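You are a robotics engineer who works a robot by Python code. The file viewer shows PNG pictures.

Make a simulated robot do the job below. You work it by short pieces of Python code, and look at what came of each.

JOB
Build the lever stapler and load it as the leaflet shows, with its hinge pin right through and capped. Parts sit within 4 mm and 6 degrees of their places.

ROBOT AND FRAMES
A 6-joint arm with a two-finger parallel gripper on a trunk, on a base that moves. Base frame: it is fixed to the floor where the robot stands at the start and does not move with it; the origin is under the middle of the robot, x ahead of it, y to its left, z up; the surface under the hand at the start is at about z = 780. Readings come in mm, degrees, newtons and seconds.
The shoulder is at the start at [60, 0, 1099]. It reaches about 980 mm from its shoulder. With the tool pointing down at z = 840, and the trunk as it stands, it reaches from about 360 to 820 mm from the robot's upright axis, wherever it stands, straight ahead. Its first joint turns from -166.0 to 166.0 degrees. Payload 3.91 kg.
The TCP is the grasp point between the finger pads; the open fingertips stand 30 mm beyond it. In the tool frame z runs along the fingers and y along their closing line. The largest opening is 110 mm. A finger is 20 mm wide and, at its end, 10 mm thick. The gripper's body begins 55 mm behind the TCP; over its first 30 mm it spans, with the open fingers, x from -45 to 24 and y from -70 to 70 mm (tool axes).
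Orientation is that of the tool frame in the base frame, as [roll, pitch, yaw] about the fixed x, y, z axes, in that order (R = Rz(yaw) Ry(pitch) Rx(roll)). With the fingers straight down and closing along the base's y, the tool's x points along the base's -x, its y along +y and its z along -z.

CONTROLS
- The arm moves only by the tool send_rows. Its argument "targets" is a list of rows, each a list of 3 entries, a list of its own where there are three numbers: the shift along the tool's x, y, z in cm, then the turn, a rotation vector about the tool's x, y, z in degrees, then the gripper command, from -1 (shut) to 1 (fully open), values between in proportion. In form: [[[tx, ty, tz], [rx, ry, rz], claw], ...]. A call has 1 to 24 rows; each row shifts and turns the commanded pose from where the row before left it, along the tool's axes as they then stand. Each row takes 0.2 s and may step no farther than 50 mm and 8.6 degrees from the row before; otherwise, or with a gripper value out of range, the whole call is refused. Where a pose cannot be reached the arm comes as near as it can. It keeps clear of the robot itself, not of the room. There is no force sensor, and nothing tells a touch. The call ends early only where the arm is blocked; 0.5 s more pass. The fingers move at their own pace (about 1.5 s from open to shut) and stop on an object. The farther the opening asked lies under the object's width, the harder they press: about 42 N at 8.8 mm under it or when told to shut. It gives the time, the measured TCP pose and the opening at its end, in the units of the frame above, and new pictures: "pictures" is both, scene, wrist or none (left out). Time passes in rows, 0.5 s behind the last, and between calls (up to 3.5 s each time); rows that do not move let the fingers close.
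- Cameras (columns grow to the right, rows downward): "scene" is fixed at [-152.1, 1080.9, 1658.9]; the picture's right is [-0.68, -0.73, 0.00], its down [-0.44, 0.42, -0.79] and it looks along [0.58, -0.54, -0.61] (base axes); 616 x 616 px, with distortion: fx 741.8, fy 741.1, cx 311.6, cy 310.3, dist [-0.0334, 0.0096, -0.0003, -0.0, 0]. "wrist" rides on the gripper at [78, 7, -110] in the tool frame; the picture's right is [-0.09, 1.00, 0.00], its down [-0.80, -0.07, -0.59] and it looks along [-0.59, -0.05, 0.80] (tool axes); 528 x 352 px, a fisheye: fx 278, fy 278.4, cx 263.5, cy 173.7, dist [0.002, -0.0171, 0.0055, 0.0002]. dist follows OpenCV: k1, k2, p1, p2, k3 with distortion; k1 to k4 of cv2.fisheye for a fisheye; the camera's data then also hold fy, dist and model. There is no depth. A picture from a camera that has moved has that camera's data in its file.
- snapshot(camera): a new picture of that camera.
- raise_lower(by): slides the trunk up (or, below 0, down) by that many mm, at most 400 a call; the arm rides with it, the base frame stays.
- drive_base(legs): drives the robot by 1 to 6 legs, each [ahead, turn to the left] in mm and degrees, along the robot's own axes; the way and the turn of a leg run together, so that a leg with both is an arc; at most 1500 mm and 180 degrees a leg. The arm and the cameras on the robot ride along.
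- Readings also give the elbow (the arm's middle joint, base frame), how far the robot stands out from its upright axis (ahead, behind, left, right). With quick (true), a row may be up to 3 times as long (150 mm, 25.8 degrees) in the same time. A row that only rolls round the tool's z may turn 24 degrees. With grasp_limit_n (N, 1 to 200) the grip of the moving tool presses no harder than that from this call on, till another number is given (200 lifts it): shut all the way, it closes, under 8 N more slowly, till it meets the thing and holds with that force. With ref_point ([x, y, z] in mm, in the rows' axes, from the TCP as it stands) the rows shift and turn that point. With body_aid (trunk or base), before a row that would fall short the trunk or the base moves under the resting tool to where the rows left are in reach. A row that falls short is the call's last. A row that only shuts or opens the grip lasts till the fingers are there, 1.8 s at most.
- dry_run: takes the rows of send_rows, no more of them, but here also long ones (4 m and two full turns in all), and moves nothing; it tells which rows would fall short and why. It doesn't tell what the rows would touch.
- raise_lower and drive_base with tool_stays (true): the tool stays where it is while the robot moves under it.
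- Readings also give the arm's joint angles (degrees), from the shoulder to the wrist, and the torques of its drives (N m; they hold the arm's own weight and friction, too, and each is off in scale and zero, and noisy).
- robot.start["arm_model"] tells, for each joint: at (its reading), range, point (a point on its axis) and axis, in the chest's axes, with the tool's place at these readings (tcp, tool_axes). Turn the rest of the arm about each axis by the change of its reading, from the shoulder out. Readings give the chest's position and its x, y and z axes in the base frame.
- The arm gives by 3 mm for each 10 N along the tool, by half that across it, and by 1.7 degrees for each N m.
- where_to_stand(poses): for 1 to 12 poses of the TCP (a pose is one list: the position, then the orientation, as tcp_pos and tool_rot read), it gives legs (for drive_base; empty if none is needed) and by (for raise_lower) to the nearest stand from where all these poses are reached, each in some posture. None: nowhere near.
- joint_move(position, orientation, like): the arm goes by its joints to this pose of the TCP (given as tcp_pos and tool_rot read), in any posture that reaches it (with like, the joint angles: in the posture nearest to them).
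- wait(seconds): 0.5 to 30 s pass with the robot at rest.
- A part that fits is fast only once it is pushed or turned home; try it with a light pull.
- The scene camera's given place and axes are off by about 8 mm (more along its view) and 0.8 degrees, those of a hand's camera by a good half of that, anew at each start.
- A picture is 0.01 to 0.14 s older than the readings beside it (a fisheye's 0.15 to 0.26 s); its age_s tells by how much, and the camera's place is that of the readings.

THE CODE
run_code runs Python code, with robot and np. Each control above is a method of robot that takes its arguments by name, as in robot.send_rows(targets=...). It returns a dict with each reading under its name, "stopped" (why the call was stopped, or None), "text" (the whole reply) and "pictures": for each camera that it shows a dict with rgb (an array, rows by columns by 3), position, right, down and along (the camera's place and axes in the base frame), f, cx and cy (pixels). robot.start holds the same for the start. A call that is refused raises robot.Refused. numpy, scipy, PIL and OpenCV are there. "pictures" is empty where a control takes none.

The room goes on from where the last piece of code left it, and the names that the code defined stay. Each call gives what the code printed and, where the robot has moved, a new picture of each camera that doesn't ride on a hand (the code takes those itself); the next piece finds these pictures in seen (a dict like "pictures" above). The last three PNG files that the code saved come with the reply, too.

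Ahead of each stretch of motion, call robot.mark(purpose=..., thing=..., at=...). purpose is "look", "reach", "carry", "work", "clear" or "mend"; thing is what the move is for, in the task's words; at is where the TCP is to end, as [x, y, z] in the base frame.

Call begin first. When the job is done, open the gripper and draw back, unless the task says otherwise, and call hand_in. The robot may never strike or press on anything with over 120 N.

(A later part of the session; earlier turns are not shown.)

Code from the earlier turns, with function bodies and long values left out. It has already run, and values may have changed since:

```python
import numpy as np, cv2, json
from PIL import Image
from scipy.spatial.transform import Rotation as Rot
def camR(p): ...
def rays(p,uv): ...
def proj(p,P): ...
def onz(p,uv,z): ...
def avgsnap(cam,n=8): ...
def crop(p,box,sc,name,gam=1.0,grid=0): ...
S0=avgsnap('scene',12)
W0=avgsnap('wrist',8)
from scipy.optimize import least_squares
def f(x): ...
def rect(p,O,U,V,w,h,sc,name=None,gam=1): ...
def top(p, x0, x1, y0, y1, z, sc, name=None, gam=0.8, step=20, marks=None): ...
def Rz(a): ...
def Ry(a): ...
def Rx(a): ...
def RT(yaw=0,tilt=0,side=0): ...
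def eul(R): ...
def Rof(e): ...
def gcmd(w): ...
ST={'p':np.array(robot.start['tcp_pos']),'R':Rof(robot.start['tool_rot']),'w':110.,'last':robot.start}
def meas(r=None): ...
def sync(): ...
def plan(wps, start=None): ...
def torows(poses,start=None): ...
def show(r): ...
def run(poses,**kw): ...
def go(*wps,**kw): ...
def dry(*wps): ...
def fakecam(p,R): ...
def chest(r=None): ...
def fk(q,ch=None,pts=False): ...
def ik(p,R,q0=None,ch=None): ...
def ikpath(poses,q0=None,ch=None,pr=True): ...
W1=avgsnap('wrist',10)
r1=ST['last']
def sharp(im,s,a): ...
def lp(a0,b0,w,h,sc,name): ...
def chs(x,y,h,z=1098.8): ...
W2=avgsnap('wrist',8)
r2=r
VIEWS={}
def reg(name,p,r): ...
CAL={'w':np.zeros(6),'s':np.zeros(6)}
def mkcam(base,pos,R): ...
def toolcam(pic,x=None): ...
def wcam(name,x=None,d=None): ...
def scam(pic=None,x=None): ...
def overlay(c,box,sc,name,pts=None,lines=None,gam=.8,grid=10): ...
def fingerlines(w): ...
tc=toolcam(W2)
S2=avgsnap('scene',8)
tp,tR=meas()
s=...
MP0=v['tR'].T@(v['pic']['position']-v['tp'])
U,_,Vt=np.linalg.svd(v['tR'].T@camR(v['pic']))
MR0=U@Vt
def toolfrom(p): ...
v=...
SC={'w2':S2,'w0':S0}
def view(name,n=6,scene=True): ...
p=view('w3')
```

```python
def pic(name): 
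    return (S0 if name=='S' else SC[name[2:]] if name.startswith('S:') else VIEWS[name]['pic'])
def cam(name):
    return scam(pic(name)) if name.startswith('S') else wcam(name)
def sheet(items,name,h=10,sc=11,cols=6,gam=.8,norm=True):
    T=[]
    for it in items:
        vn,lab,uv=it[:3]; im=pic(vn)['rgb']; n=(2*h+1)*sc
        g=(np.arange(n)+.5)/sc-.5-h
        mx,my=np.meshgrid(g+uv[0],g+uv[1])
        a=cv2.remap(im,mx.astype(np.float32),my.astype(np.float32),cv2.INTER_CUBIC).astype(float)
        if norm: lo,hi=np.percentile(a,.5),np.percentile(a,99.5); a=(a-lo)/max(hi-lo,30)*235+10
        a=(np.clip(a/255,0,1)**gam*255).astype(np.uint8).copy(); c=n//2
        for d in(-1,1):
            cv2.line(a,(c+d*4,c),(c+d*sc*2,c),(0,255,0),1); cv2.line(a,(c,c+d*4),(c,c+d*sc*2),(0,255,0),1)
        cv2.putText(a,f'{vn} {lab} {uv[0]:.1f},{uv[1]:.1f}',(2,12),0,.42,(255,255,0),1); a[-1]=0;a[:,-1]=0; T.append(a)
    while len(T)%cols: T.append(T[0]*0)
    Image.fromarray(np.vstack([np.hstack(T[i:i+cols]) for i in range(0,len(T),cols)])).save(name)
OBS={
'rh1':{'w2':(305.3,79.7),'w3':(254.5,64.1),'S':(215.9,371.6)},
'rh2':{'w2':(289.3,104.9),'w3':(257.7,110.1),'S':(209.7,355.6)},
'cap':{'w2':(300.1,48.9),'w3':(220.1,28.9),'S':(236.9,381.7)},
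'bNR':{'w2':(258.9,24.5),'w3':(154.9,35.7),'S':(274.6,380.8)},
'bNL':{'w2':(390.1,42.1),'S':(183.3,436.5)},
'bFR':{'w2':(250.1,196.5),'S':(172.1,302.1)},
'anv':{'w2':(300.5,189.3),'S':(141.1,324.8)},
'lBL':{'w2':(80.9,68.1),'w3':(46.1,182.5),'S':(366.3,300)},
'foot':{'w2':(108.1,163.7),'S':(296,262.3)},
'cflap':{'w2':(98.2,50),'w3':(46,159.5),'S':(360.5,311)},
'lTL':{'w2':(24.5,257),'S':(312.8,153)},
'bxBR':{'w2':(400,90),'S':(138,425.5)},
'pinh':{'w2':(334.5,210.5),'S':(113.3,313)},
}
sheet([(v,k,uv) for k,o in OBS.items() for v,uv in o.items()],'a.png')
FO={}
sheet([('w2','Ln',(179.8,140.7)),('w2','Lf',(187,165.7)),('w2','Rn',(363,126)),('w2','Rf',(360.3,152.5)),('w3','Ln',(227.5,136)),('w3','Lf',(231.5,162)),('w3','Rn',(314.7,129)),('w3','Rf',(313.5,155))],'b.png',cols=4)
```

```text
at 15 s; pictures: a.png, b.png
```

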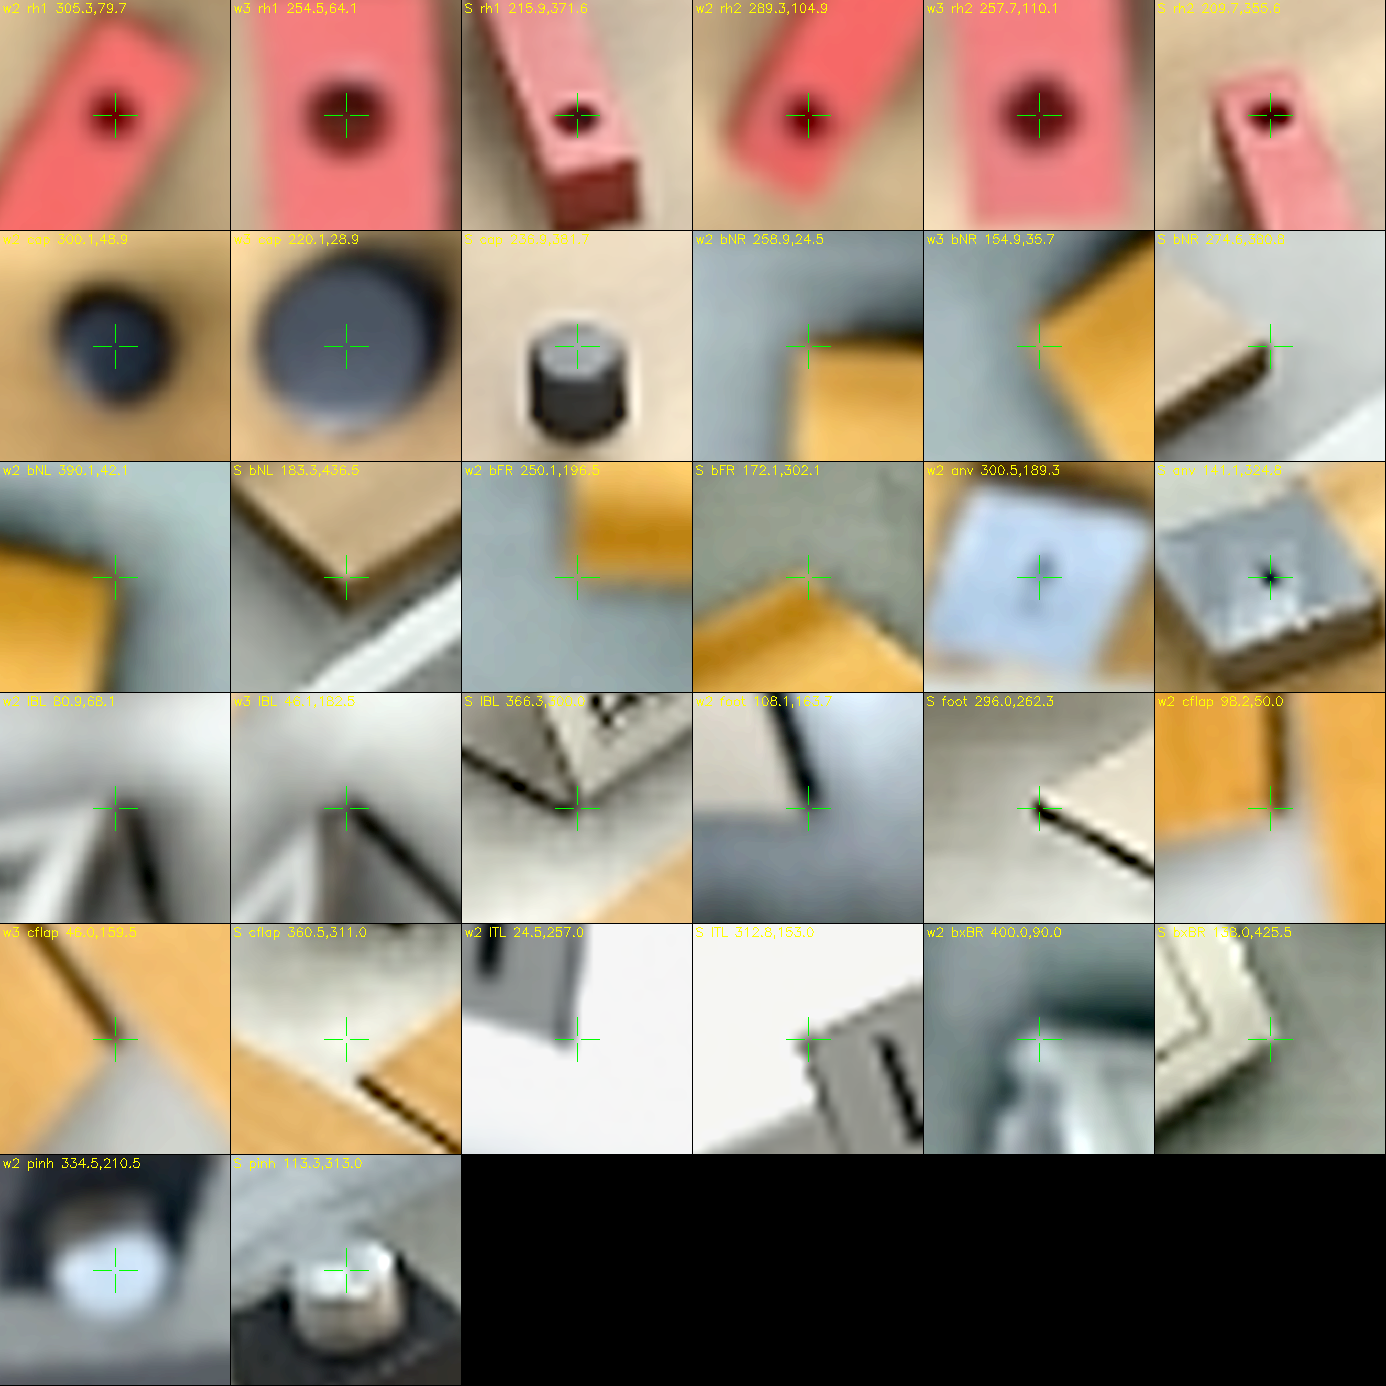

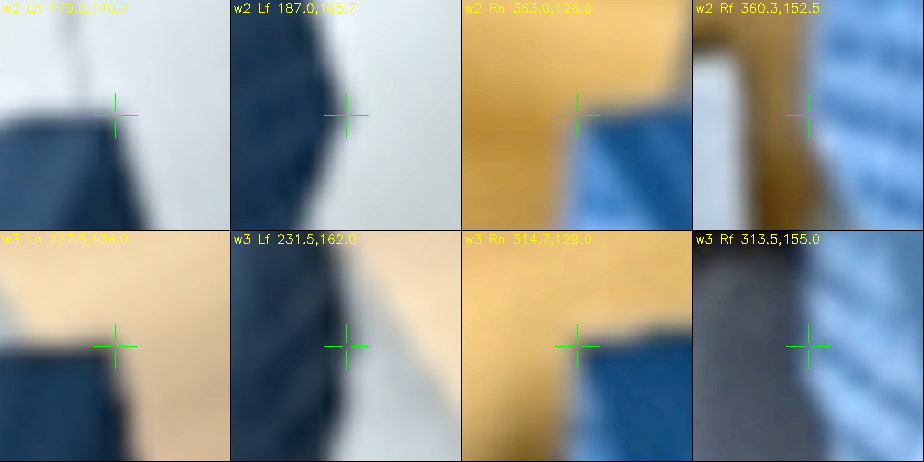

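```python
OBS['rh1'].update({'w2':(305.1,79.8),'w3':(254.4,64.4),'S':(215.7,371.9)})
OBS['rh2'].update({'w2':(289.3,105.0),'w3':(257.6,110.0),'S':(209.7,355.5)})
OBS['cap'].update({'w2':(300.3,49.3),'w3':(219.7,29.1),'S':(236.9,382.1)})
OBS['bNR'].update({'w2':(258.0,24.0),'w3':(154.2,34.9),'S':(274.9,380.8)})
OBS['bNL'].update({'w2':(390.8,42.0),'S':(183.3,436.6)})
OBS['bFR'].update({'w2':(249.6,196.7),'S':(171.6,301.7)})
OBS['anv'].update({'w2':(300.5,189.3),'S':(141.0,324.7)})
OBS['lBL']={'w2':(80.9,67.6),'w3':(45.8,181.8),'S':(366.0,300.3)}
OBS['foot']={'w2':(108.8,164.0),'S':(295.6,262.4)}
OBS['cflap']={'w2':(99.2,50.3),'w3':(46.3,159.7),'S':(361.4,314.7)}
OBS['lTL']={'w2':(24.2,257.8),'S':(312.3,153)}
OBS['bxBR']={'w2':(399.5,89),'S':(138.5,425.5)}
OBS['pinh']={'w2':(334.1,210.8),'S':(113.3,312.9)}
WT={'lBL':.5,'bxBR':.4,'lTL':.4,'foot':.6}
# finger corners: view, side(+1 = tool +y), near(+1 = tool +x), uv, weight
FO=[('w2',-1,1,(180.0,140.6),1),('w2',-1,-1,(187,165.7),.5),('w2',1,1,(362.9,125.8),1),('w2',1,-1,(360.3,153),.3),
    ('w3',-1,1,(227.3,135.9),1),('w3',1,1,(314.7,128.5),1),('w3',-1,-1,(231.7,163),.3),('w3',1,-1,(313.3,155),.3),
    ('S:w2',-1,1,(273,240.2),.7),('S:w2',-1,-1,(263.7,236.5),.7)]
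def tri(o):
    A=np.zeros((3,3)); b=np.zeros(3)
    for vn,uv in o.items():
        c=cam(vn); d=rays(c,uv)[0]; M=np.eye(3)-np.outer(d,d); A+=M; b+=M@c['position']
    return np.linalg.solve(A,b)
PTS={}; FG={'a':9.,'z':30.}
PLANES=[['bNR','bNL','bFR'],['rh1','rh2']]
def BA(verbose=True,sp=.5,sr=.1):
    names=[k for k,o in OBS.items() if len(o)>1]
    vs=sorted({v for k in names for v in OBS[k] if not v.startswith('S')}|{f[0].replace('S:','') for f in FO})
    x0=np.r_[CAL['w'],CAL['s'],FG['a'],FG['z'],np.concatenate([VIEWS[v].get('d',np.zeros(6)) for v in vs]),np.concatenate([PTS.get(k,tri(OBS[k])) for k in names])]
    byv={}
    for i,k in enumerate(names):
        for v,uv in OBS[k].items(): byv.setdefault(v,[]).append((i,uv,WT.get(k,1)))
    def f(x,det=False):
        D=x[14:14+6*len(vs)].reshape(-1,6); P=x[14+6*len(vs):].reshape(-1,3); R=[]; info=[]
        sc=scam(None,x[6:12])
        for v,L in byv.items():
            c=sc if v.startswith('S') else wcam(v,x[:6],D[vs.index(v)])
            e=proj(c,P[[l[0] for l in L]])-np.array([l[1] for l in L]); R.append((e*np.array([l[2] for l in L])[:,None]).ravel()/.35)
            if det: info+=[(v,names[l[0]],ee) for l,ee in zip(L,e)]
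        tc=toolcam(W0,x[:6])
        for v,s,nr,uv,wt in FO:
            vv=VIEWS[v.replace('S:','')]; q=np.array([nr*x[12],s*vv['w']/2,x[13]])
            if v.startswith('S'):
                d=D[vs.index(v[2:])]; e=proj(sc,vv['tp']+d[:3]+Rot.from_rotvec(np.radians(d[3:])).as_matrix()@vv['tR']@q)[0]-uv
            else: e=proj(tc,q)[0]-uv
            R.append(e*wt/.4)
            if det: info.append((v,f'f{s}{nr}',e))
        for pl in PLANES:
            z=P[[names.index(k) for k in pl if k in names],2]
            if len(z)>1: R.append((z-z.mean())/.2)
        R+=[x[:3]/4,x[3:6]/.6,x[6:9]/10,x[9:12]/.8,[(x[12]-9.5)/1,(x[13]-30)/.5],(D[:,:3]/sp).ravel(),(D[:,3:]/sr).ravel()]
        return info if det else np.concatenate(R)
    r=least_squares(f,x0,loss='soft_l1',f_scale=2); x=r.x
    CAL['w']=x[:6]; CAL['s']=x[6:12]; FG['a'],FG['z']=x[12:14]
    for i,v in enumerate(vs): VIEWS[v]['d']=x[14+6*i:20+6*i]
    for i,k in enumerate(names): PTS[k]=x[14+6*len(vs)+3*i:][:3]
    sd=np.sqrt(np.diag(np.linalg.inv(r.jac.T@r.jac)))
    print('cost',round(r.cost,1),'n',len(r.fun),'w',CAL['w'],'sd',sd[:6],'\ns',CAL['s'],'sd',sd[6:12],FG)
    if verbose:
        for v in vs: print(v,VIEWS[v]['d'])
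        for i,k in enumerate(names):
            if not k.startswith('_'): print(k,PTS[k],sd[14+6*len(vs)+3*i:][:3])
    print([(a,b,e.round(1).tolist()) for a,b,e in f(x,True) if np.abs(e).max()>.7])
BA()
```

```text
cost 13.4 n 115 w [ 5.7  -2.97 -2.2   0.39 -0.68  0.26] sd [0.71 0.69 0.73 0.24 0.22 0.14] 
s [  8.32  -2.62 -11.28  -0.24   0.96  -0.94] sd [4.99 5.58 5.72 0.22 0.25 0.19] {'a': np.float64(9.304763087588412), 'z': np.float64(30.009018151514518)}
w2 [-0.22  0.02  0.02 -0.06 -0.    0.02]
w3 [ 0.2  -0.01  0.    0.04 -0.01 -0.  ]
rh1 [626.52 545.02 797.45] [0.85 0.69 2.22]
rh2 [666.66 527.15 797.45] [1.03 0.76 2.22]
cap [584.38 533.81 796.21] [0.8  0.69 2.11]
bNR [555.78 475.6  782.91] [0.89 0.96 2.13]
bNL [555.07 665.32 782.98] [1.06 1.03 2.15]
bFR [855.28 476.66 782.92] [2.21 1.35 2.16]
anv [823.92 565.4  792.08] [2.14 1.15 2.81]
lBL [610.26 191.17 781.32] [1.66 3.24 3.17]
foot [801.22 203.41 779.09] [6.03 6.05 7.1 ]
cflap [585.57 231.41 780.92] [1.29 2.32 2.45]
lTL [ 771.65  190.76 1034.42] [10.36 11.25  6.24]
bxBR [626.39 701.06 777.43] [1.8  1.53 3.16]
pinh [821.47 616.12 846.98] [2.01 1.09 2.49]
[('w3', 'f11', [-0.9, 0.2]), ('w3', 'f-1-1', [1.0, -1.1]), ('w3', 'f1-1', [0.5, 0.8])]
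at 15 s; pictures: none, as the robot has not moved
```

```python
r=go(((646.8,536.6,852),RT(-24),36,30))
p=view('w4'); crop(p,(0,0,528,352),2.5,'w.png',.8,20)
c=wcam('w4')
G={k:proj(c,PTS[k])[0] for k in ('rh1','rh2','cap','bNR')}
print(G)
sheet([('w4',k,uv) for k,uv in G.items()],'a.png',h=14,cols=4)
```

```text
t 16.5 tcp [644.8, 536.0, 852.5] rot [-179.9, 0.2, 156.1] w 35.9 stop None | err [-2.  -0.6  0.5] [-0.17 -0.14  0.1 ]
  q [-1.6, 40.9, 0.0, 114.1, -0.4, 24.9, 35.4] tq [0.53, -20.84, -2.31, -4.81, -0.14, 0.27, 0.14]
w4 tcp [645.35 536.21 852.49] rot [179.97   0.12 155.97] err [-1.45 -0.39  0.49] [-0.02 -0.12 -0.03]
{'rh1': array([268.97,  97.73]), 'rh2': array([274.39, 155.59]), 'cap': array([218.55,  50.53]), 'bNR': array([132.31,  60.41])}
at 16 s; pictures: scene, w.png, a.png
```

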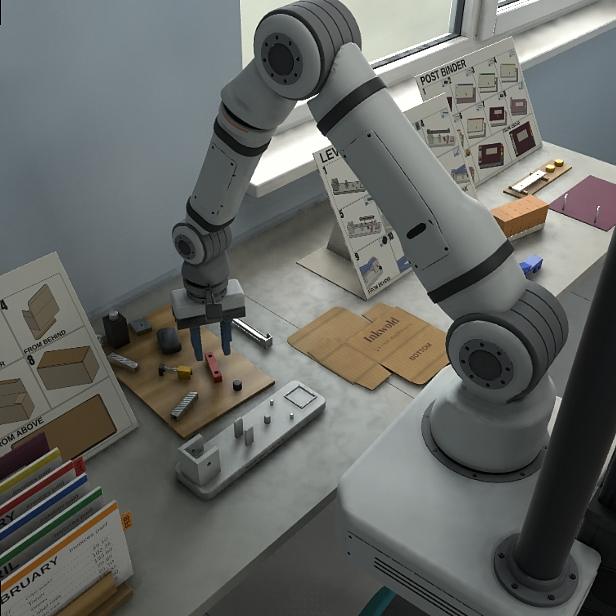

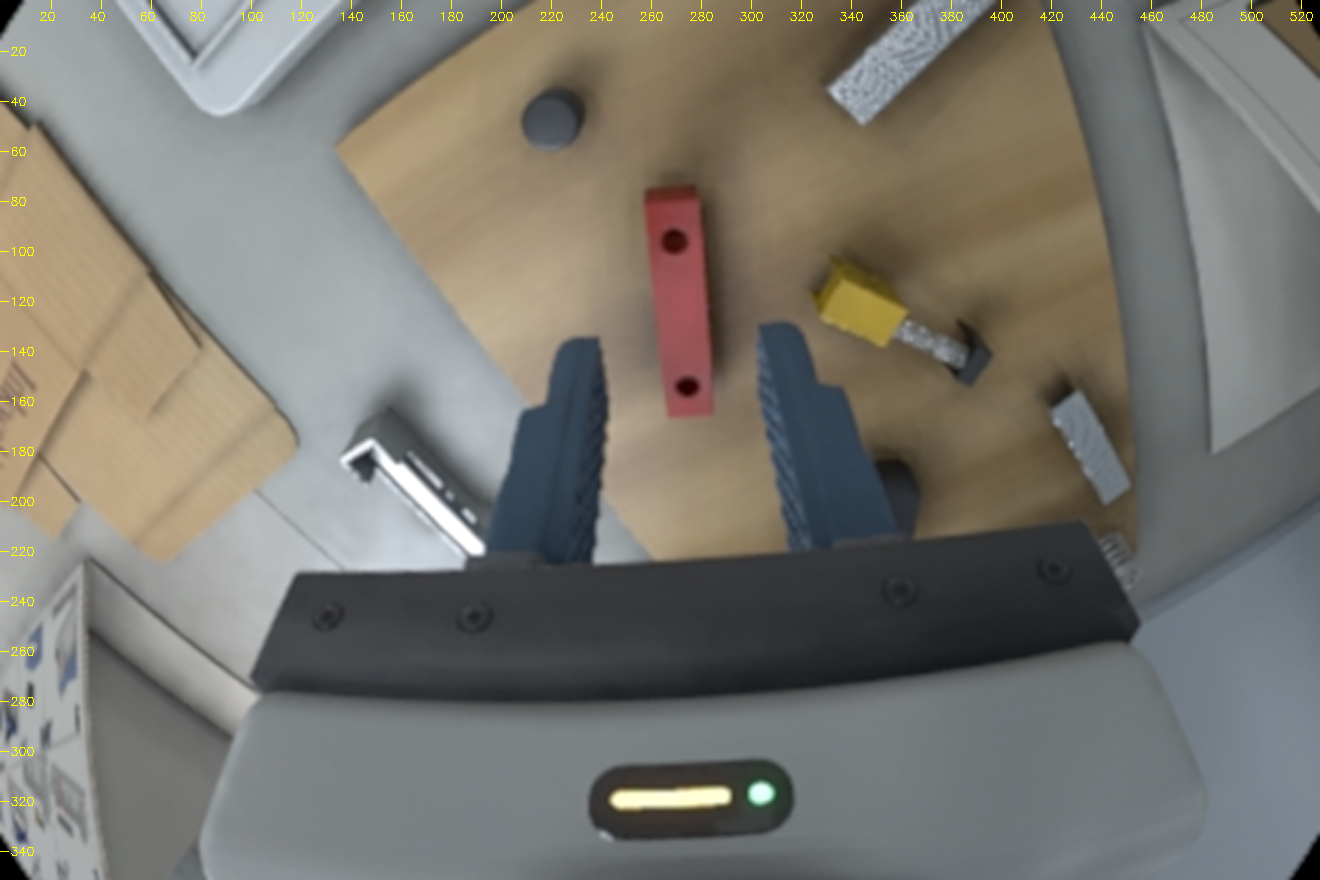

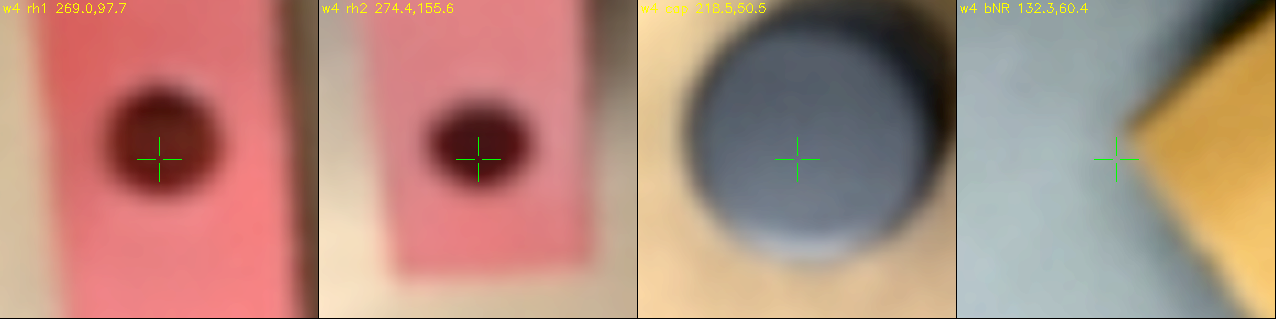

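```python
OBS['rh1']['w4']=(269.2,96.1); OBS['rh2']['w4']=(274.6,154.2); OBS['cap']['w4']=(219.0,48.9); OBS['bNR']['w4']=(133.0,57.8)
def q25(X,Y): return ((X+.5)/2.5-.5,(Y+.5)/2.5-.5)
NEW={'s1a':{'w2':q25(857,181),'w3':q25(751,56),'w4':q25(827,92)},
's1b':{'w2':q25(861,203),'w3':q25(776,79),'w4':q25(863,125)},
's2c':{'w2':q25(869,446),'w3':q25(1005,405),'w4':q25(1108,505)},
's2d':{'w2':q25(889,443),'w3':q25(1026,391),'w4':q25(1131,487)},
'bxf':{'w3':q25(1111,376),'w4':q25(1213,453)},
'lBL':{'w4':q25(89,559)},'cflap':{'w4':q25(79,500)},
'cnotch':{'w2':q25(247,78),'w3':q25(87,357),'w4':q25(40,453)},
'py':{'w2':q25(816,294),'w3':q25(797,247),'w4':q25(886,347)},
}
sheet([(v,k,uv) for k,o in NEW.items() for v,uv in o.items()],'a.png')
S4=SC['w4']; v=VIEWS['w4']
_=overlay(scam(S4),(180,300,250,380),12,'b.png',lines=[v['tp']+np.array(L)@v['tR'].T for L in fingerlines(36)])
```

```text
at 16 s; pictures: a.png, b.png
```

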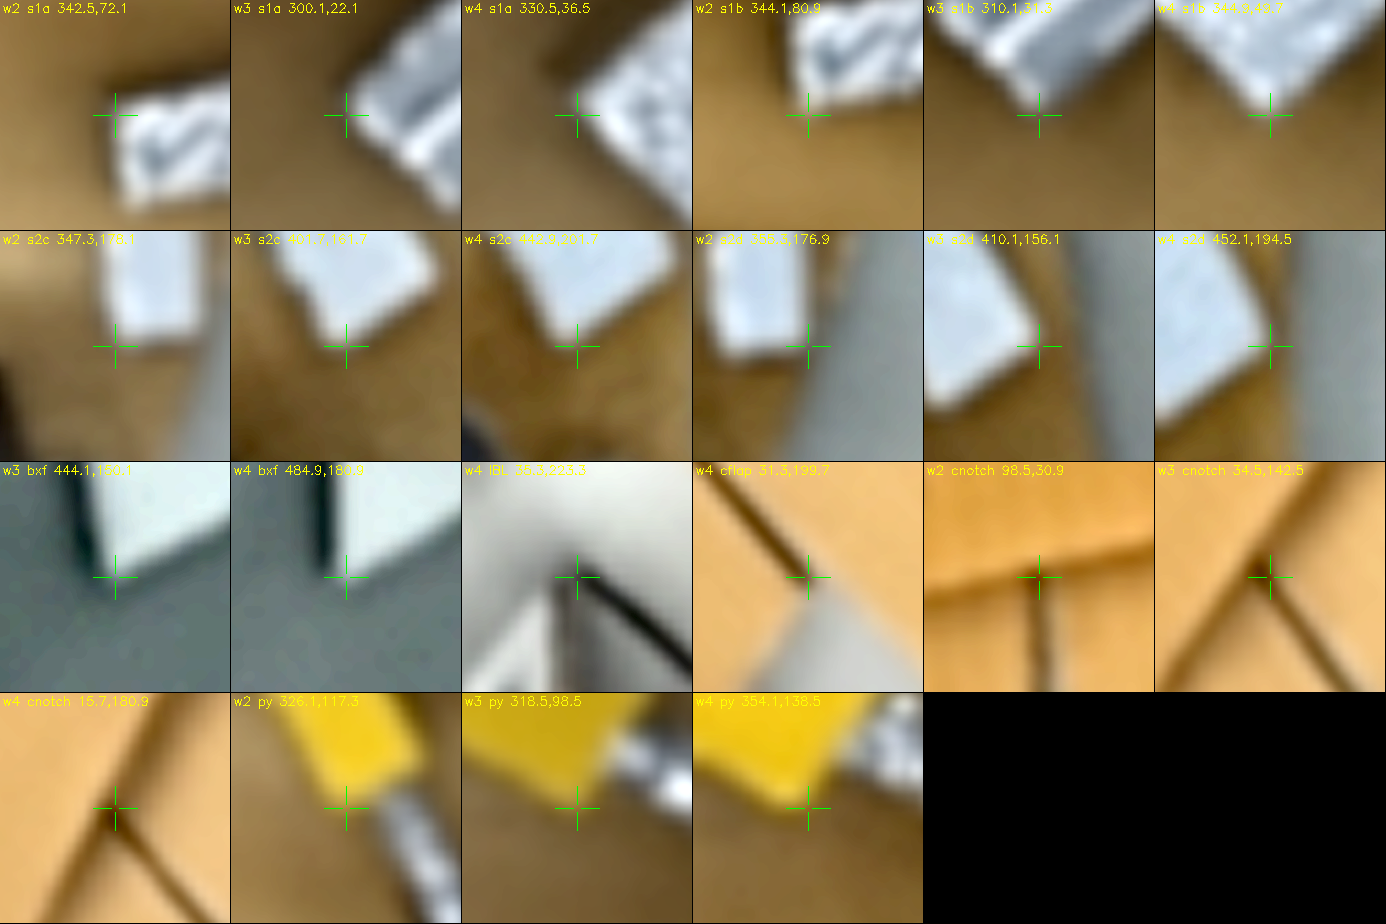

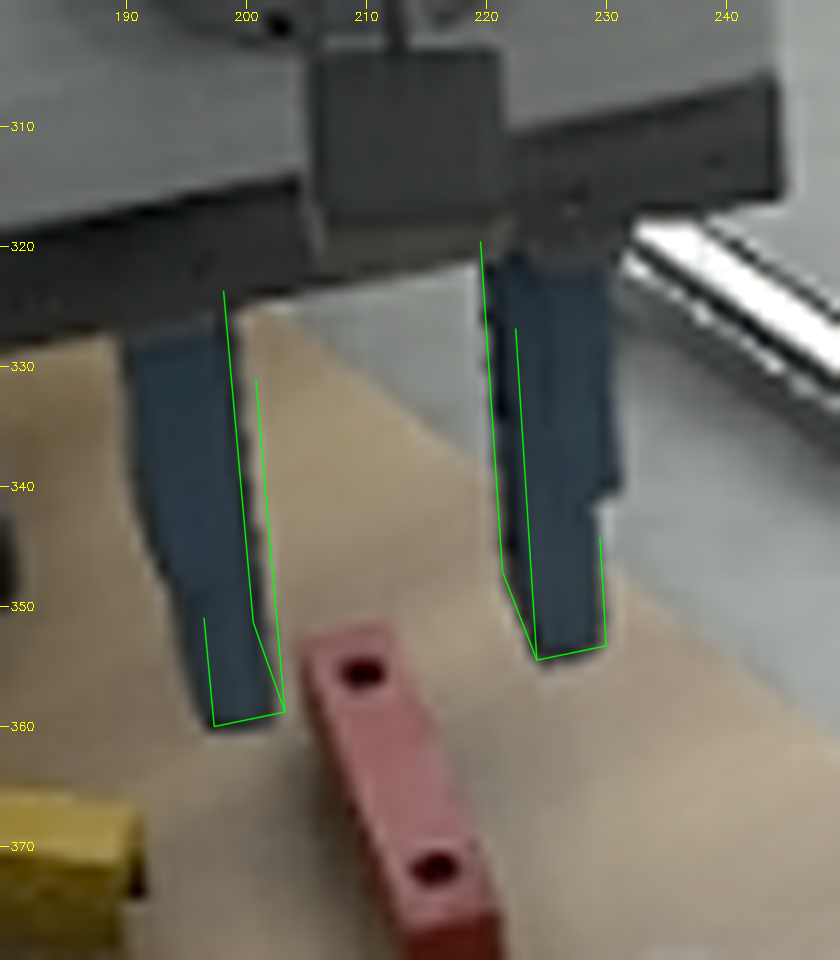

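```python
def add(d):
    for k,o in d.items(): OBS.setdefault(k,{}).update(o)
add({'s1a':{'w2':(342.1,71.3),'w3':(300.0,21.6),'w4':(330.3,36.0)},
's1b':{'w2':(343.0,81.0),'w3':(310.1,31.5),'w4':(344.8,49.9)},
's2c':{'w2':(347.1,178.1),'w3':(400.6,162.7),'w4':(442.0,202.2)},
's2d':{'w2':(355.4,177.0),'w3':(410.2,155.6),'w4':(452.3,194.3)},
'bxf':{'w3':(443.3,150.9),'w4':(484.2,181.8)},
'lBL':{'w4':(34.8,222.0)},'cflap':{'w4':(31.5,200)},
'cnotch':{'w2':(98.3,30.2),'w3':(33.2,141.3),'w4':(14.8,181.1)},
'py':{'w2':(325.3,117.7),'w3':(318.1,99.0),'w4':(353.0,139.0)}})
FO+=[('w4',-1,1,(238.9,134.8),1),('w4',1,1,(303.0,129.3),1),('S:w4',-1,1,(224.2,355.2),.7),('S:w4',1,1,(202.5,359.6),.7)]
PLANES+=[['s1a','s1b','s2c','s2d']]
sheet([('w4','L',(238.9,134.8)),('w4','R',(303.0,129.3))],'a.png',cols=2)
BA()
```

```text
cost 44.2 n 185 w [ 5.64 -3.15 -1.91  0.35 -0.63  0.26] sd [0.6  0.58 0.71 0.19 0.19 0.13] 
s [ 12.44  -5.66 -10.81  -0.41   0.98  -0.74] sd [4.52 4.59 4.73 0.21 0.23 0.16] {'a': np.float64(9.282052574888674), 'z': np.float64(30.006293561058285)}
w2 [-0.57  0.2   0.04  0.03  0.03 -0.08]
w3 [-0.01 -0.09 -0.42  0.13  0.01 -0.04]
w4 [ 0.55 -0.09  0.4  -0.31  0.    0.2 ]
rh1 [625.96 545.36 798.77] [0.64 0.49 1.38]
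rh2 [665.86 527.69 798.76] [0.78 0.56 1.38]
cap [584.24 534.19 797.45] [0.58 0.52 1.41]
bNR [555.66 476.59 784.05] [0.63 0.71 1.34]
bNL [555.19 665.41 784.2 ] [0.87 0.84 1.36]
bFR [853.71 477.04 784.11] [1.76 1.11 1.37]
anv [822.33 565.49 793.83] [1.76 0.96 1.96]
lBL [609.99 191.44 779.73] [1.39 2.52 2.38]
foot [801.29 203.16 777.37] [5.92 5.76 6.93]
cflap [585.32 231.82 779.49] [1.11 1.66 1.84]
lTL [ 770.06  191.72 1033.92] [10.1  10.94  6.09]
bxBR [626.07 700.89 779.46] [1.68 1.32 2.51]
pinh [819.89 615.83 848.71] [1.62 0.91 1.7 ]
s1a [609.28 596.59 794.94] [0.66 0.5  1.92]
s1b [621.21 600.98 794.95] [0.71 0.52 1.92]
s2c [792.39 644.76 794.95] [1.78 0.91 1.92]
s2d [788.4  657.89 794.95] [1.73 0.96 1.92]
bxf [821.56 713.3  774.02] [3.55 2.04 3.44]
cnotch [552.37 235.39 780.6 ] [1.1  1.75 1.96]
py [679.81 582.35 800.49] [1.17 0.53 2.06]
[('w2', 's1b', [0.6, -1.0]), ('w3', 'f11', [-0.8, 0.2]), ('w3', 'f-1-1', [1.0, -1.1]), ('w3', 'f1-1', [0.6, 0.7]), ('w4', 'f-11', [0.8, -0.4]), ('w4', 'f11', [-1.3, 0.2]), ('S:w4', 'f-11', [-0.2, -1.1]), ('S:w4', 'f11', [0.6, -1.0])]
at 16 s; pictures: a.png
```

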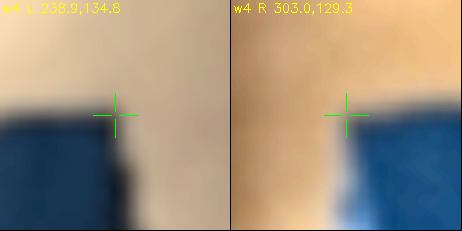

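```python
FG['b']=0.5
def BA(verbose=True,sp=.5,sr=.15,only=None):
    names=[k for k,o in OBS.items() if len(o)>1]
    vs=sorted({v for k in names for v in OBS[k] if not v.startswith('S')}|{f[0].replace('S:','') for f in FO})
    N0=15
    x0=np.r_[CAL['w'],CAL['s'],FG['a'],FG['z'],FG['b'],np.concatenate([VIEWS[v].get('d',np.zeros(6)) for v in vs]),np.concatenate([PTS[k] if k in PTS else tri(OBS[k]) for k in names])]
    byv={}
    for i,k in enumerate(names):
        for v,uv in OBS[k].items(): byv.setdefault(v,[]).append((i,uv,WT.get(k,1)))
    def f(x,det=False):
        D=x[N0:N0+6*len(vs)].reshape(-1,6); P=x[N0+6*len(vs):].reshape(-1,3); R=[]; info=[]
        sc=scam(None,x[6:12])
        for v,L in byv.items():
            c=sc if v.startswith('S') else wcam(v,x[:6],D[vs.index(v)])
            e=proj(c,P[[l[0] for l in L]])-np.array([l[1] for l in L]); R.append((e*np.array([l[2] for l in L])[:,None]).ravel()/.35)
            if det: info+=[(v,names[l[0]],ee) for l,ee in zip(L,e)]
        tc=toolcam(W0,x[:6])
        for v,s,nr,uv,wt in FO:
            vv=VIEWS[v.replace('S:','')]; q=np.array([nr*x[12],s*(vv['w']/2+x[14]),x[13]])
            if v.startswith('S'):
                d=D[vs.index(v[2:])]; e=proj(sc,vv['tp']+d[:3]+Rot.from_rotvec(np.radians(d[3:])).as_matrix()@vv['tR']@q)[0]-uv
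            else: e=proj(tc,q)[0]-uv
            R.append(e*wt/.4)
            if det: info.append((v,f'f{s}{nr}',e))
        for pl in PLANES:
            z=P[[names.index(k) for k in pl if k in names],2]
            if len(z)>1: R.append((z-z.mean())/.2)
        R+=[x[:3]/4,x[3:6]/.6,x[6:9]/10,x[9:12]/.8,[(x[12]-9.5)/1,(x[13]-30)/.5,x[14]/1],(D[:,:3]/sp).ravel(),(D[:,3:]/sr).ravel()]
        return info if det else np.concatenate(R)
    r=least_squares(f,x0,loss='soft_l1',f_scale=2,max_nfev=25); x=r.x
    CAL['w']=x[:6]; CAL['s']=x[6:12]; FG['a'],FG['z'],FG['b']=[float(t) for t in x[12:15]]
    for i,v in enumerate(vs): VIEWS[v]['d']=x[N0+6*i:N0+6+6*i]
    for i,k in enumerate(names): PTS[k]=x[N0+6*len(vs)+3*i:][:3]
    sd=np.sqrt(np.diag(np.linalg.inv(r.jac.T@r.jac)))
    print('cost',round(r.cost,1),'n',len(r.fun),'w',CAL['w'],'sd',sd[:6],'\ns',CAL['s'],'sd',sd[6:12],{k:round(v,2) for k,v in FG.items()})
    if verbose:
        for v in vs: print(v,VIEWS[v]['d'])
        for i,k in enumerate(names):
            if only is None or k in only: print(k,PTS[k],sd[N0+6*len(vs)+3*i:][:3])
    print([(a,b,e.round(1).tolist()) for a,b,e in f(x,True) if np.abs(e).max()>.7])
BA(only=['rh1','rh2','bNR','cflap','cnotch','anv'])
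cR=(PTS['rh1']+PTS['rh2'])/2; d=PTS['rh2']-PTS['rh1']; yR=np.degrees(np.arctan2(d[1],d[0])); print(cR,yR,np.linalg.norm(d))
```

```text
cost 30.8 n 186 w [ 7.28 -3.42 -4.89  0.39 -0.52  0.28] sd [0.74 0.61 0.96 0.21 0.2  0.13] 
s [  8.43  -3.54 -10.97  -0.25   0.95  -0.74] sd [4.52 4.57 4.69 0.21 0.23 0.17] {'a': 9.43, 'z': 30.04, 'b': 0.93}
w2 [-0.44  0.2   0.16  0.07  0.03 -0.07]
w3 [-0.   -0.16 -0.32  0.13  0.06 -0.04]
w4 [ 0.42 -0.04  0.17 -0.42 -0.    0.21]
rh1 [624.53 545.94 800.61] [0.69 0.51 1.38]
rh2 [664.63 528.21 800.6 ] [0.81 0.57 1.38]
bNR [553.98 476.95 786.13] [0.73 0.72 1.36]
anv [821.08 566.18 796.09] [1.75 0.98 1.96]
cflap [583.87 232.29 781.97] [1.2  1.64 1.92]
cnotch [550.91 235.79 783.08] [1.18 1.77 2.05]
[('w2', 's1b', [0.6, -1.0]), ('w3', 'f-1-1', [0.4, -1.1]), ('w3', 'f1-1', [1.3, 0.6]), ('S:w4', 'f-11', [0.3, -0.8])]
[644.58 537.07 800.6 ] -23.84382026169683 43.83932989293006
at 16 s; pictures: none, as the robot has not moved
```

```python
def rebase(name):
    v=VIEWS[name]; ST['p'],ST['R']=v['tp'].copy(),v['tR'].copy()
rebase('w4')
r=go(((644.6,537.1,819),RT(-23.8),36,17),(None,None,0),grasp_limit_n=30)
p=view('g1'); crop(p,(180,80,360,240),7,'w.png',.8,10)
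```

```text
t 18.3 tcp [646.4, 538.6, 819.2] rot [-179.8, 0.2, 156.1] w 13.2 stop None | err [1.8 1.5 0.2] [-0.26 -0.1  -0.1 ]
  q [-1.7, 45.1, 0.0, 113.2, -0.5, 21.6, 35.6] tq [0.9, -21.78, -2.52, -4.76, -0.14, 0.33, 0.11]
g1 tcp [646.07 538.03 819.68] rot [-179.94    0.03  155.9 ] err [1.47 0.93 0.68] [-0.07 -0.   -0.3 ]
at 18 s; pictures: scene, w.png
```

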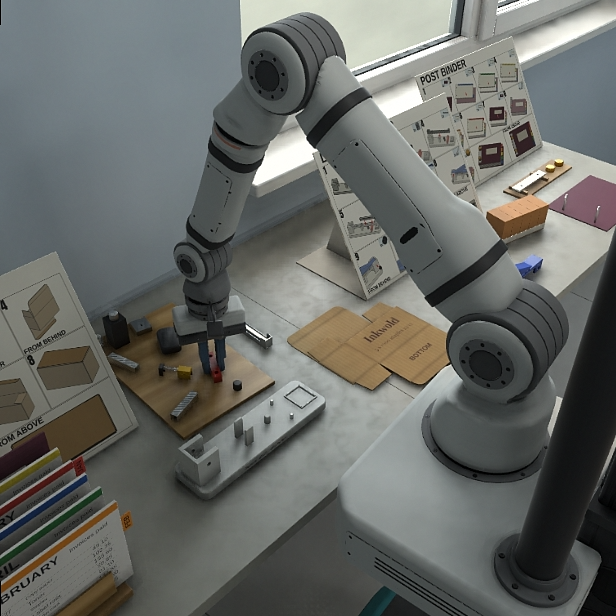

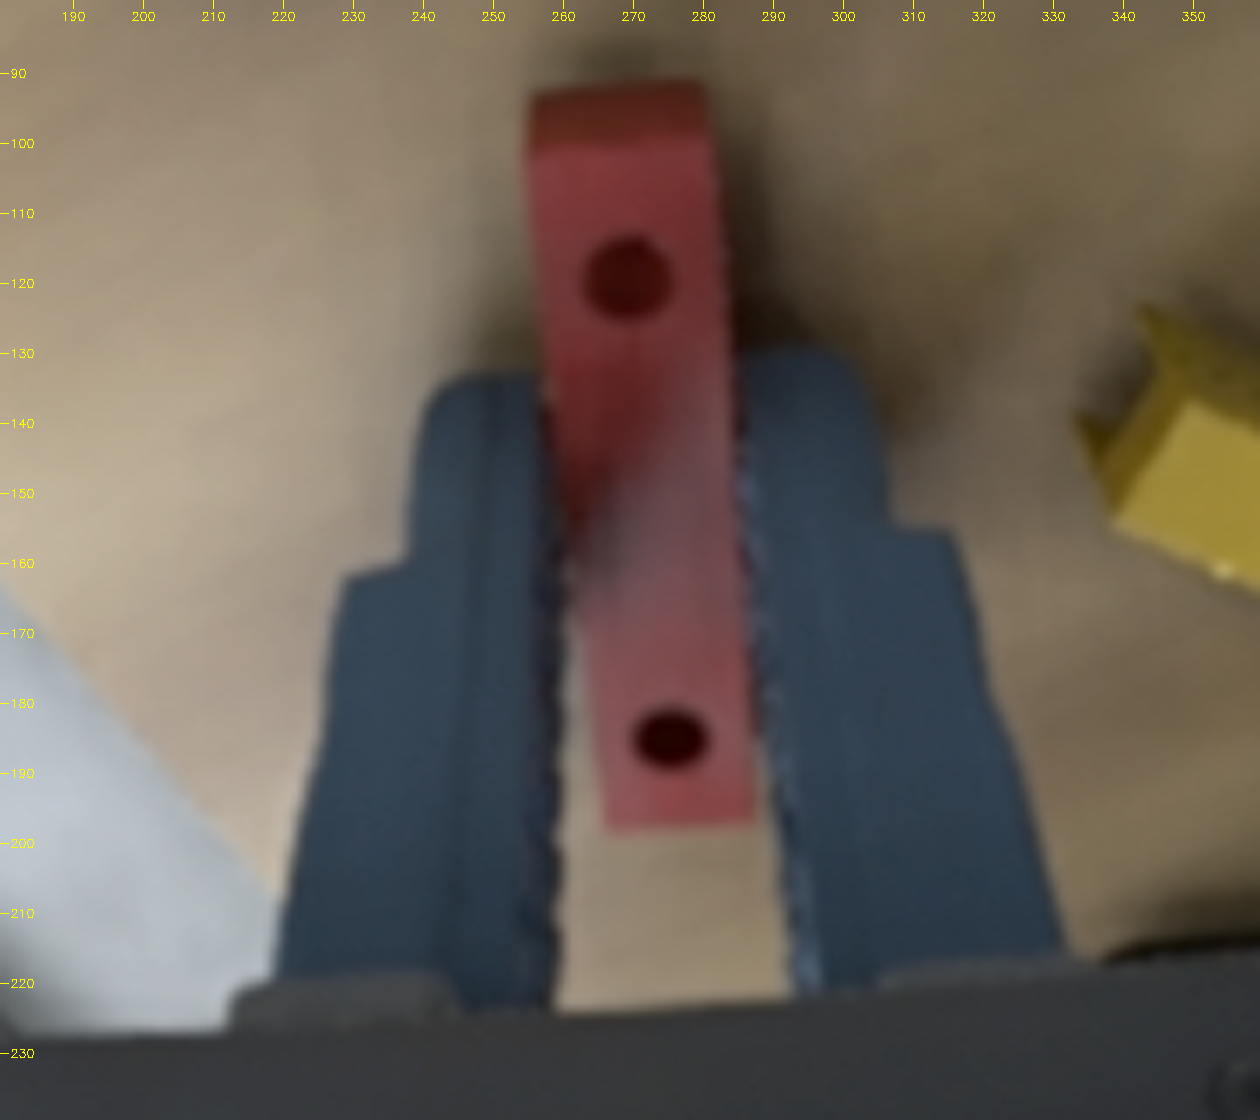

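```python
ST['p']=ST['p']+np.array([1.45,.39,-.49])+np.array([-.77,-.39,.6]); ST['R']=Rot.from_rotvec(np.radians([0,0,-.1])).as_matrix()@ST['R']
def intool(name,uv,z):
    return onz(toolcam(pic(name)),uv,z)
H=intool('g1',[(269.3,119.4),(275.4,185.3)],19.4); print(H,np.linalg.norm(H[0]-H[1]))
print(onz(wcam('g1'),[(269.3,119.4),(275.4,185.3)],800.4))
crop(S0,(230,372,335,455),12,'a.png',1,10)
crop(S0,(168,420,248,505),12,'b.png',1,10)
crop(pic('g1'),(0,0,528,352),2.5,'w.png',.8,20);
```

```text
[[ 22.48   0.14  19.4 ]
 [-22.2    0.16  19.4 ]] 44.672552792155
[[625.56 547.34 800.4 ]
 [666.32 529.12 800.4 ]]
at 18 s; pictures: a.png, b.png, w.png
```

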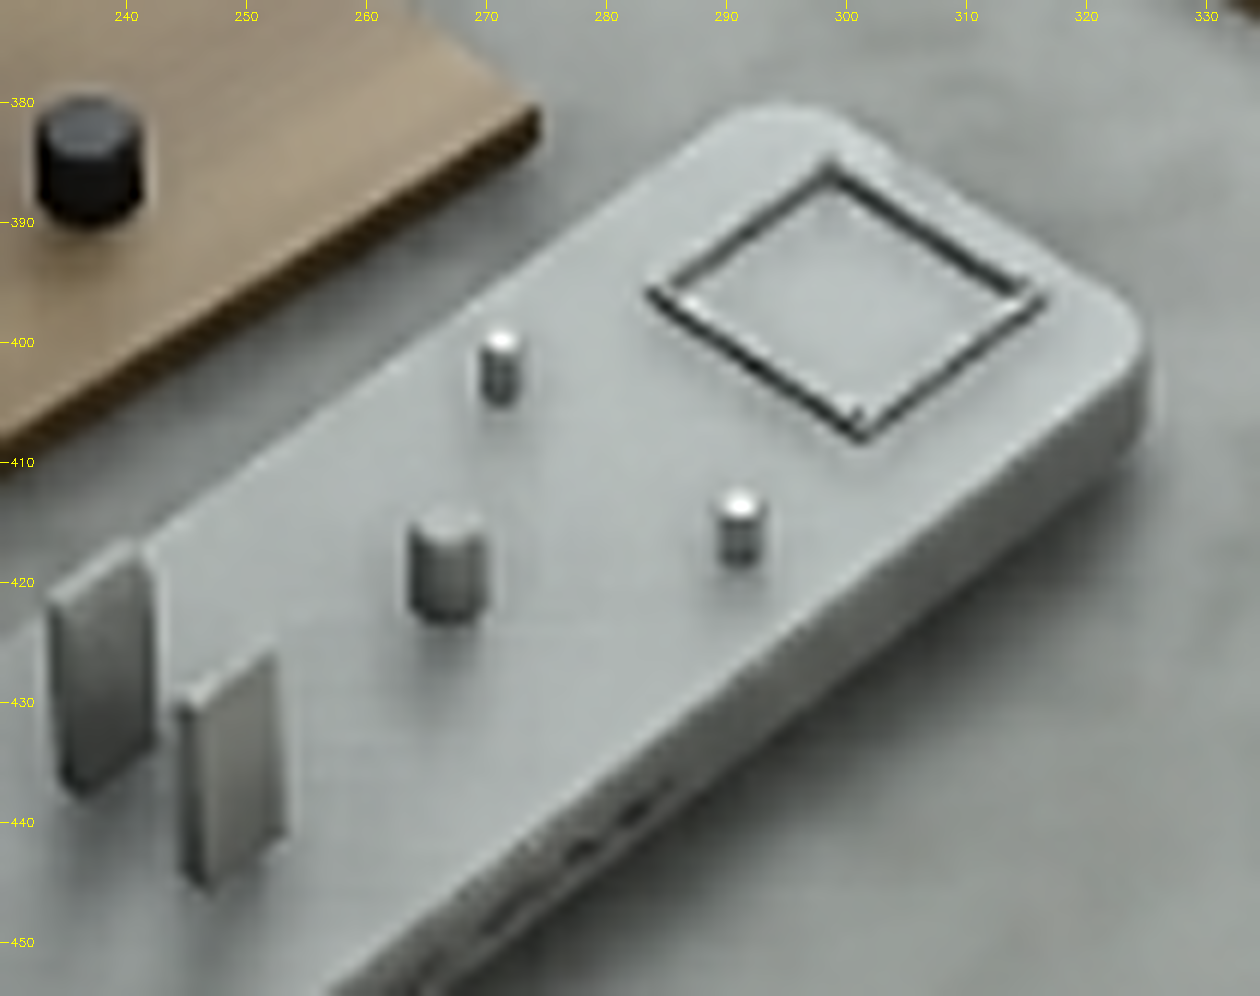

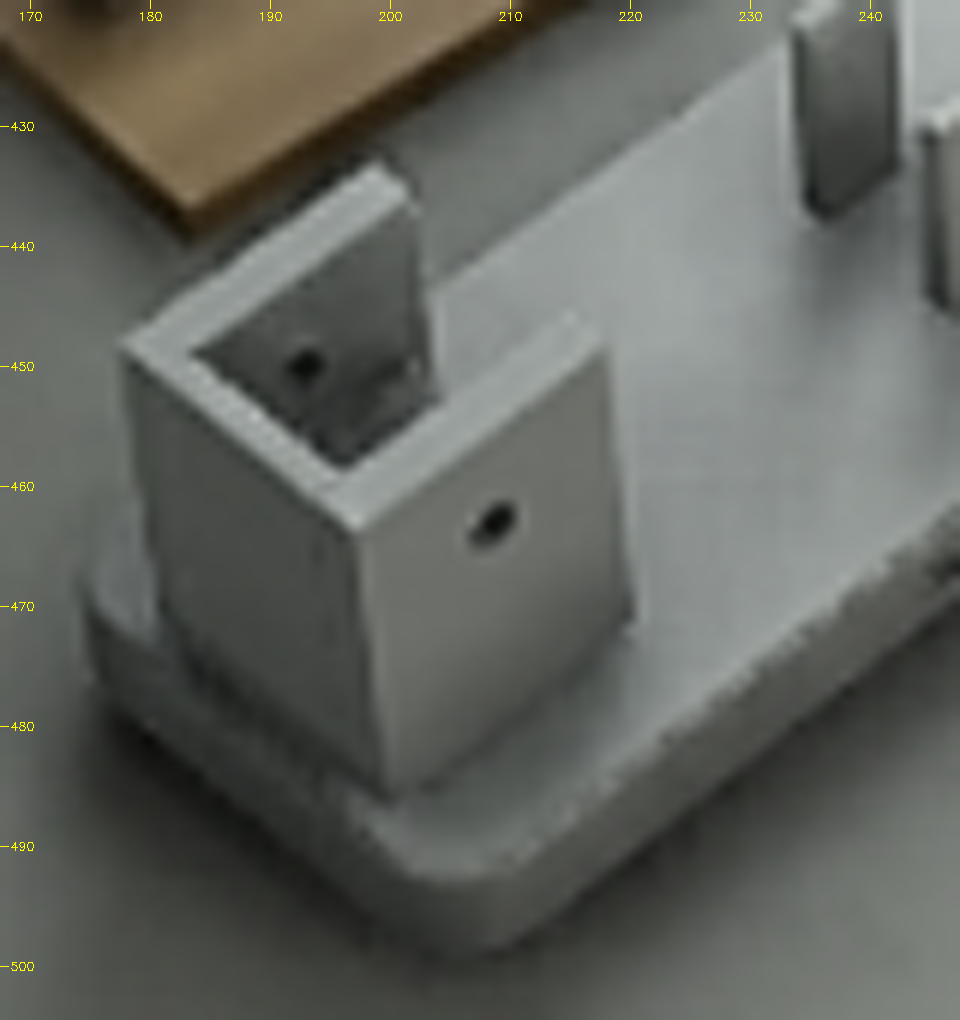

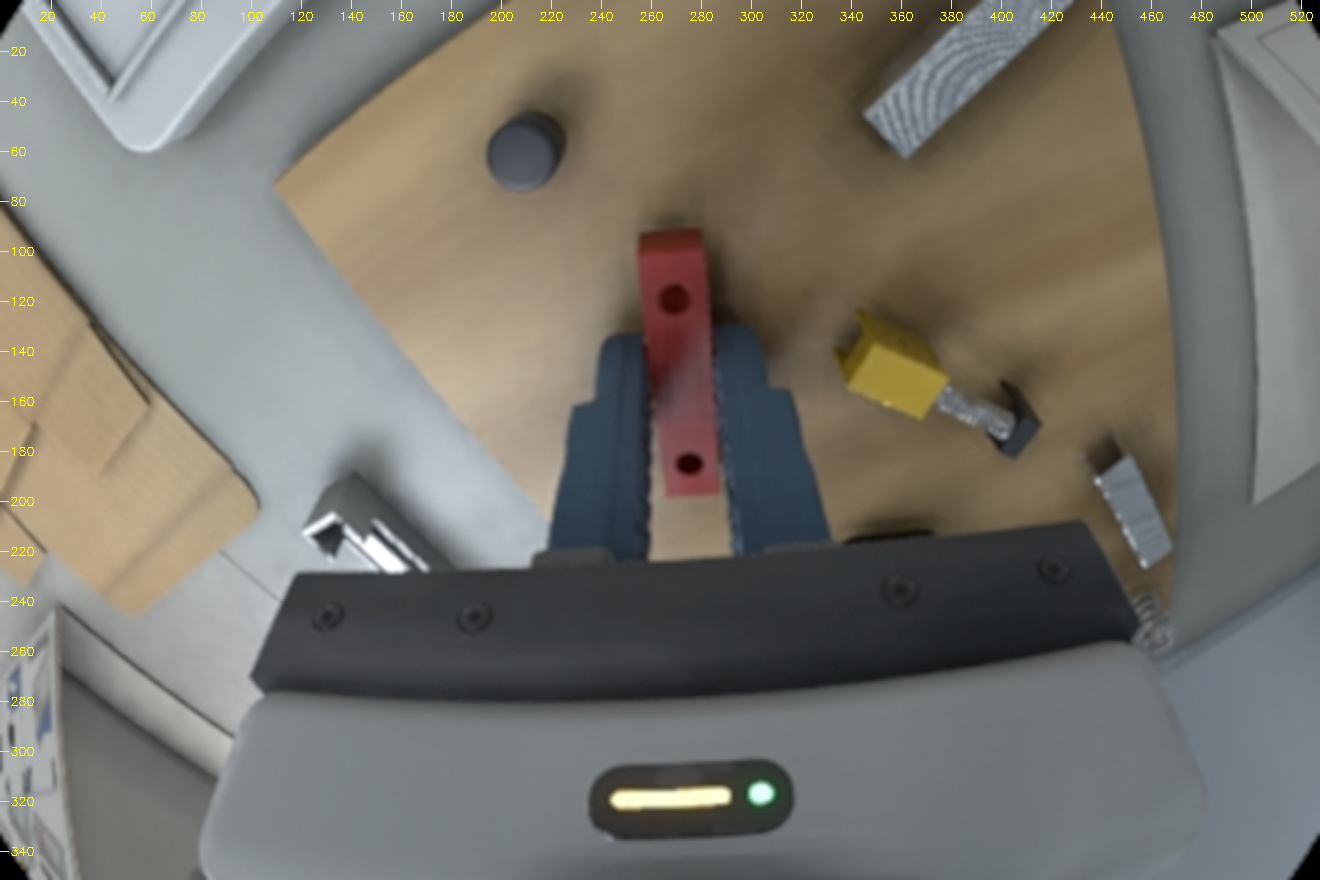

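```python
sc=scam()
for z in (796,798,800): print(z,onz(sc,[(271.3,404.2),(291.1,417.6),(266.9,421.3),(299.8,396.5),(200,486)],z).round(1).tolist())
print(onz(sc,[(207,499),(325,407)],780))
for dz in (0,-60,-100,-140):
    ch=(chest()[0]+[0,0,dz],chest()[1])
    print(dz,[ik(np.array(p,float),R,[0,30,0,100,0,50,0],ch)[0].round().tolist() for p,R in [((490,525,832),RT(3.5)),((492,485,830),RT(93.5)),((835,660,820),RT(90)),((440,690,850),RT(3.5,25))]])
```

```text
796 [[507.9, 524.4, 796.0], [464.3, 520.9, 796.0], [484.0, 554.4, 796.0], [490.0, 478.4, 796.0], [452.0, 708.8, 796.0]]
798 [[506.4, 525.7, 798.0], [462.9, 522.2, 798.0], [482.6, 555.6, 798.0], [488.5, 479.8, 798.0], [450.6, 709.6, 798.0]]
800 [[504.9, 527.0, 800.0], [461.5, 523.5, 800.0], [481.1, 556.9, 800.0], [487.0, 481.2, 800.0], [449.2, 710.5, 800.0]]
[[437.56 708.58 780.  ]
 [456.05 453.29 780.  ]]
0 [[-5.0, 35.0, 0.0, 140.0, 0.0, 4.0, 11.0], [2.0, 35.0, 0.0, 141.0, 0.0, 3.0, -86.0], [-8.0, 66.0, 0.0, 62.0, 0.0, 52.0, -72.0], [-44.0, 35.0, 0.0, 145.0, 51.0, -25.0, -1.0]]
-60 [[-5.0, 25.0, 0.0, 141.0, 0.0, 14.0, 11.0], [2.0, 25.0, 0.0, 142.0, 0.0, 13.0, -86.0], [-8.0, 61.0, 0.0, 63.0, 0.0, 56.0, -72.0], [-43.0, 23.0, 0.0, 146.0, -106.0, 20.0, 154.0]]
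-100 [[-5.0, 18.0, 0.0, 141.0, 0.0, 21.0, 11.0], [2.0, 18.0, 0.0, 142.0, 0.0, 21.0, -86.0], [-8.0, 58.0, 0.0, 63.0, 0.0, 60.0, -72.0], [-43.0, 16.0, 0.0, 145.0, -84.0, 19.0, 130.0]]
-140 [[-5.0, 11.0, 0.0, 140.0, 0.0, 29.0, 11.0], [2.0, 11.0, 0.0, 141.0, 0.0, 28.0, -86.0], [-8.0, 55.0, 0.0, 62.0, 0.0, 63.0, -72.0], [-43.0, 9.0, 0.0, 144.0, -62.0, 21.0, 107.0]]
at 18 s; pictures: none, as the robot has not moved
```

```python
robot.mark(purpose='carry',thing='paper stop (red bar)',at=[485,523,831])
r=go(((642,537,860),None,0,25),((590,532,930),RT(-14),0,45),((485,523.5,975),RT(4.5),0,45))
p=view('w5'); crop(p,(0,0,528,352),2.5,'a.png',.9,20)
z0=chest()[0][2]
r=robot.raise_lower(by=-100); ST['last']=r; ST['p']=ST['p']+[0,0,-100]; show(r); print(r['chest position'])
p=view('w6'); crop(p,(0,0,528,352),2.5,'w.png',.9,20)
```

```text
t 20.2 tcp [486.4, 523.1, 975.3] rot [179.9, 0.1, -175.3] w 13.1 stop None | err [ 1.4 -0.4  0.3] [ 0.11 -0.09  0.2 ]
  q [-4.5, 10.5, 0.0, 140.6, 0.1, 28.8, 9.3] tq [1.13, -11.28, -2.42, -5.47, -0.07, 0.32, 0.08]
w5 tcp [486.43 522.37 974.38] rot [ 179.91    0.11 -175.39] err [ 1.43 -1.13 -0.62] [ 0.1  -0.11  0.11]
t 22.0 tcp [487.3, 523.1, 876.4] rot [179.9, 0.1, -175.5] w 13.1 stop None | err [ 2.3 -0.4  1.4] [ 0.11 -0.09  0.  ]
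  q [-4.5, 10.5, 0.0, 140.5, 0.1, 29.0, 9.4] tq [0.66, -10.73, -2.39, -5.34, -0.1, 0.18, 0.08]
[113.8, 435.4, 1000.0]
w6 tcp [485.61 523.34 875.66] rot [ 179.88   -0.04 -175.58] err [ 0.61 -0.16  0.66] [ 0.11  0.05 -0.08]
at 22 s; pictures: scene, a.png, w.png
```

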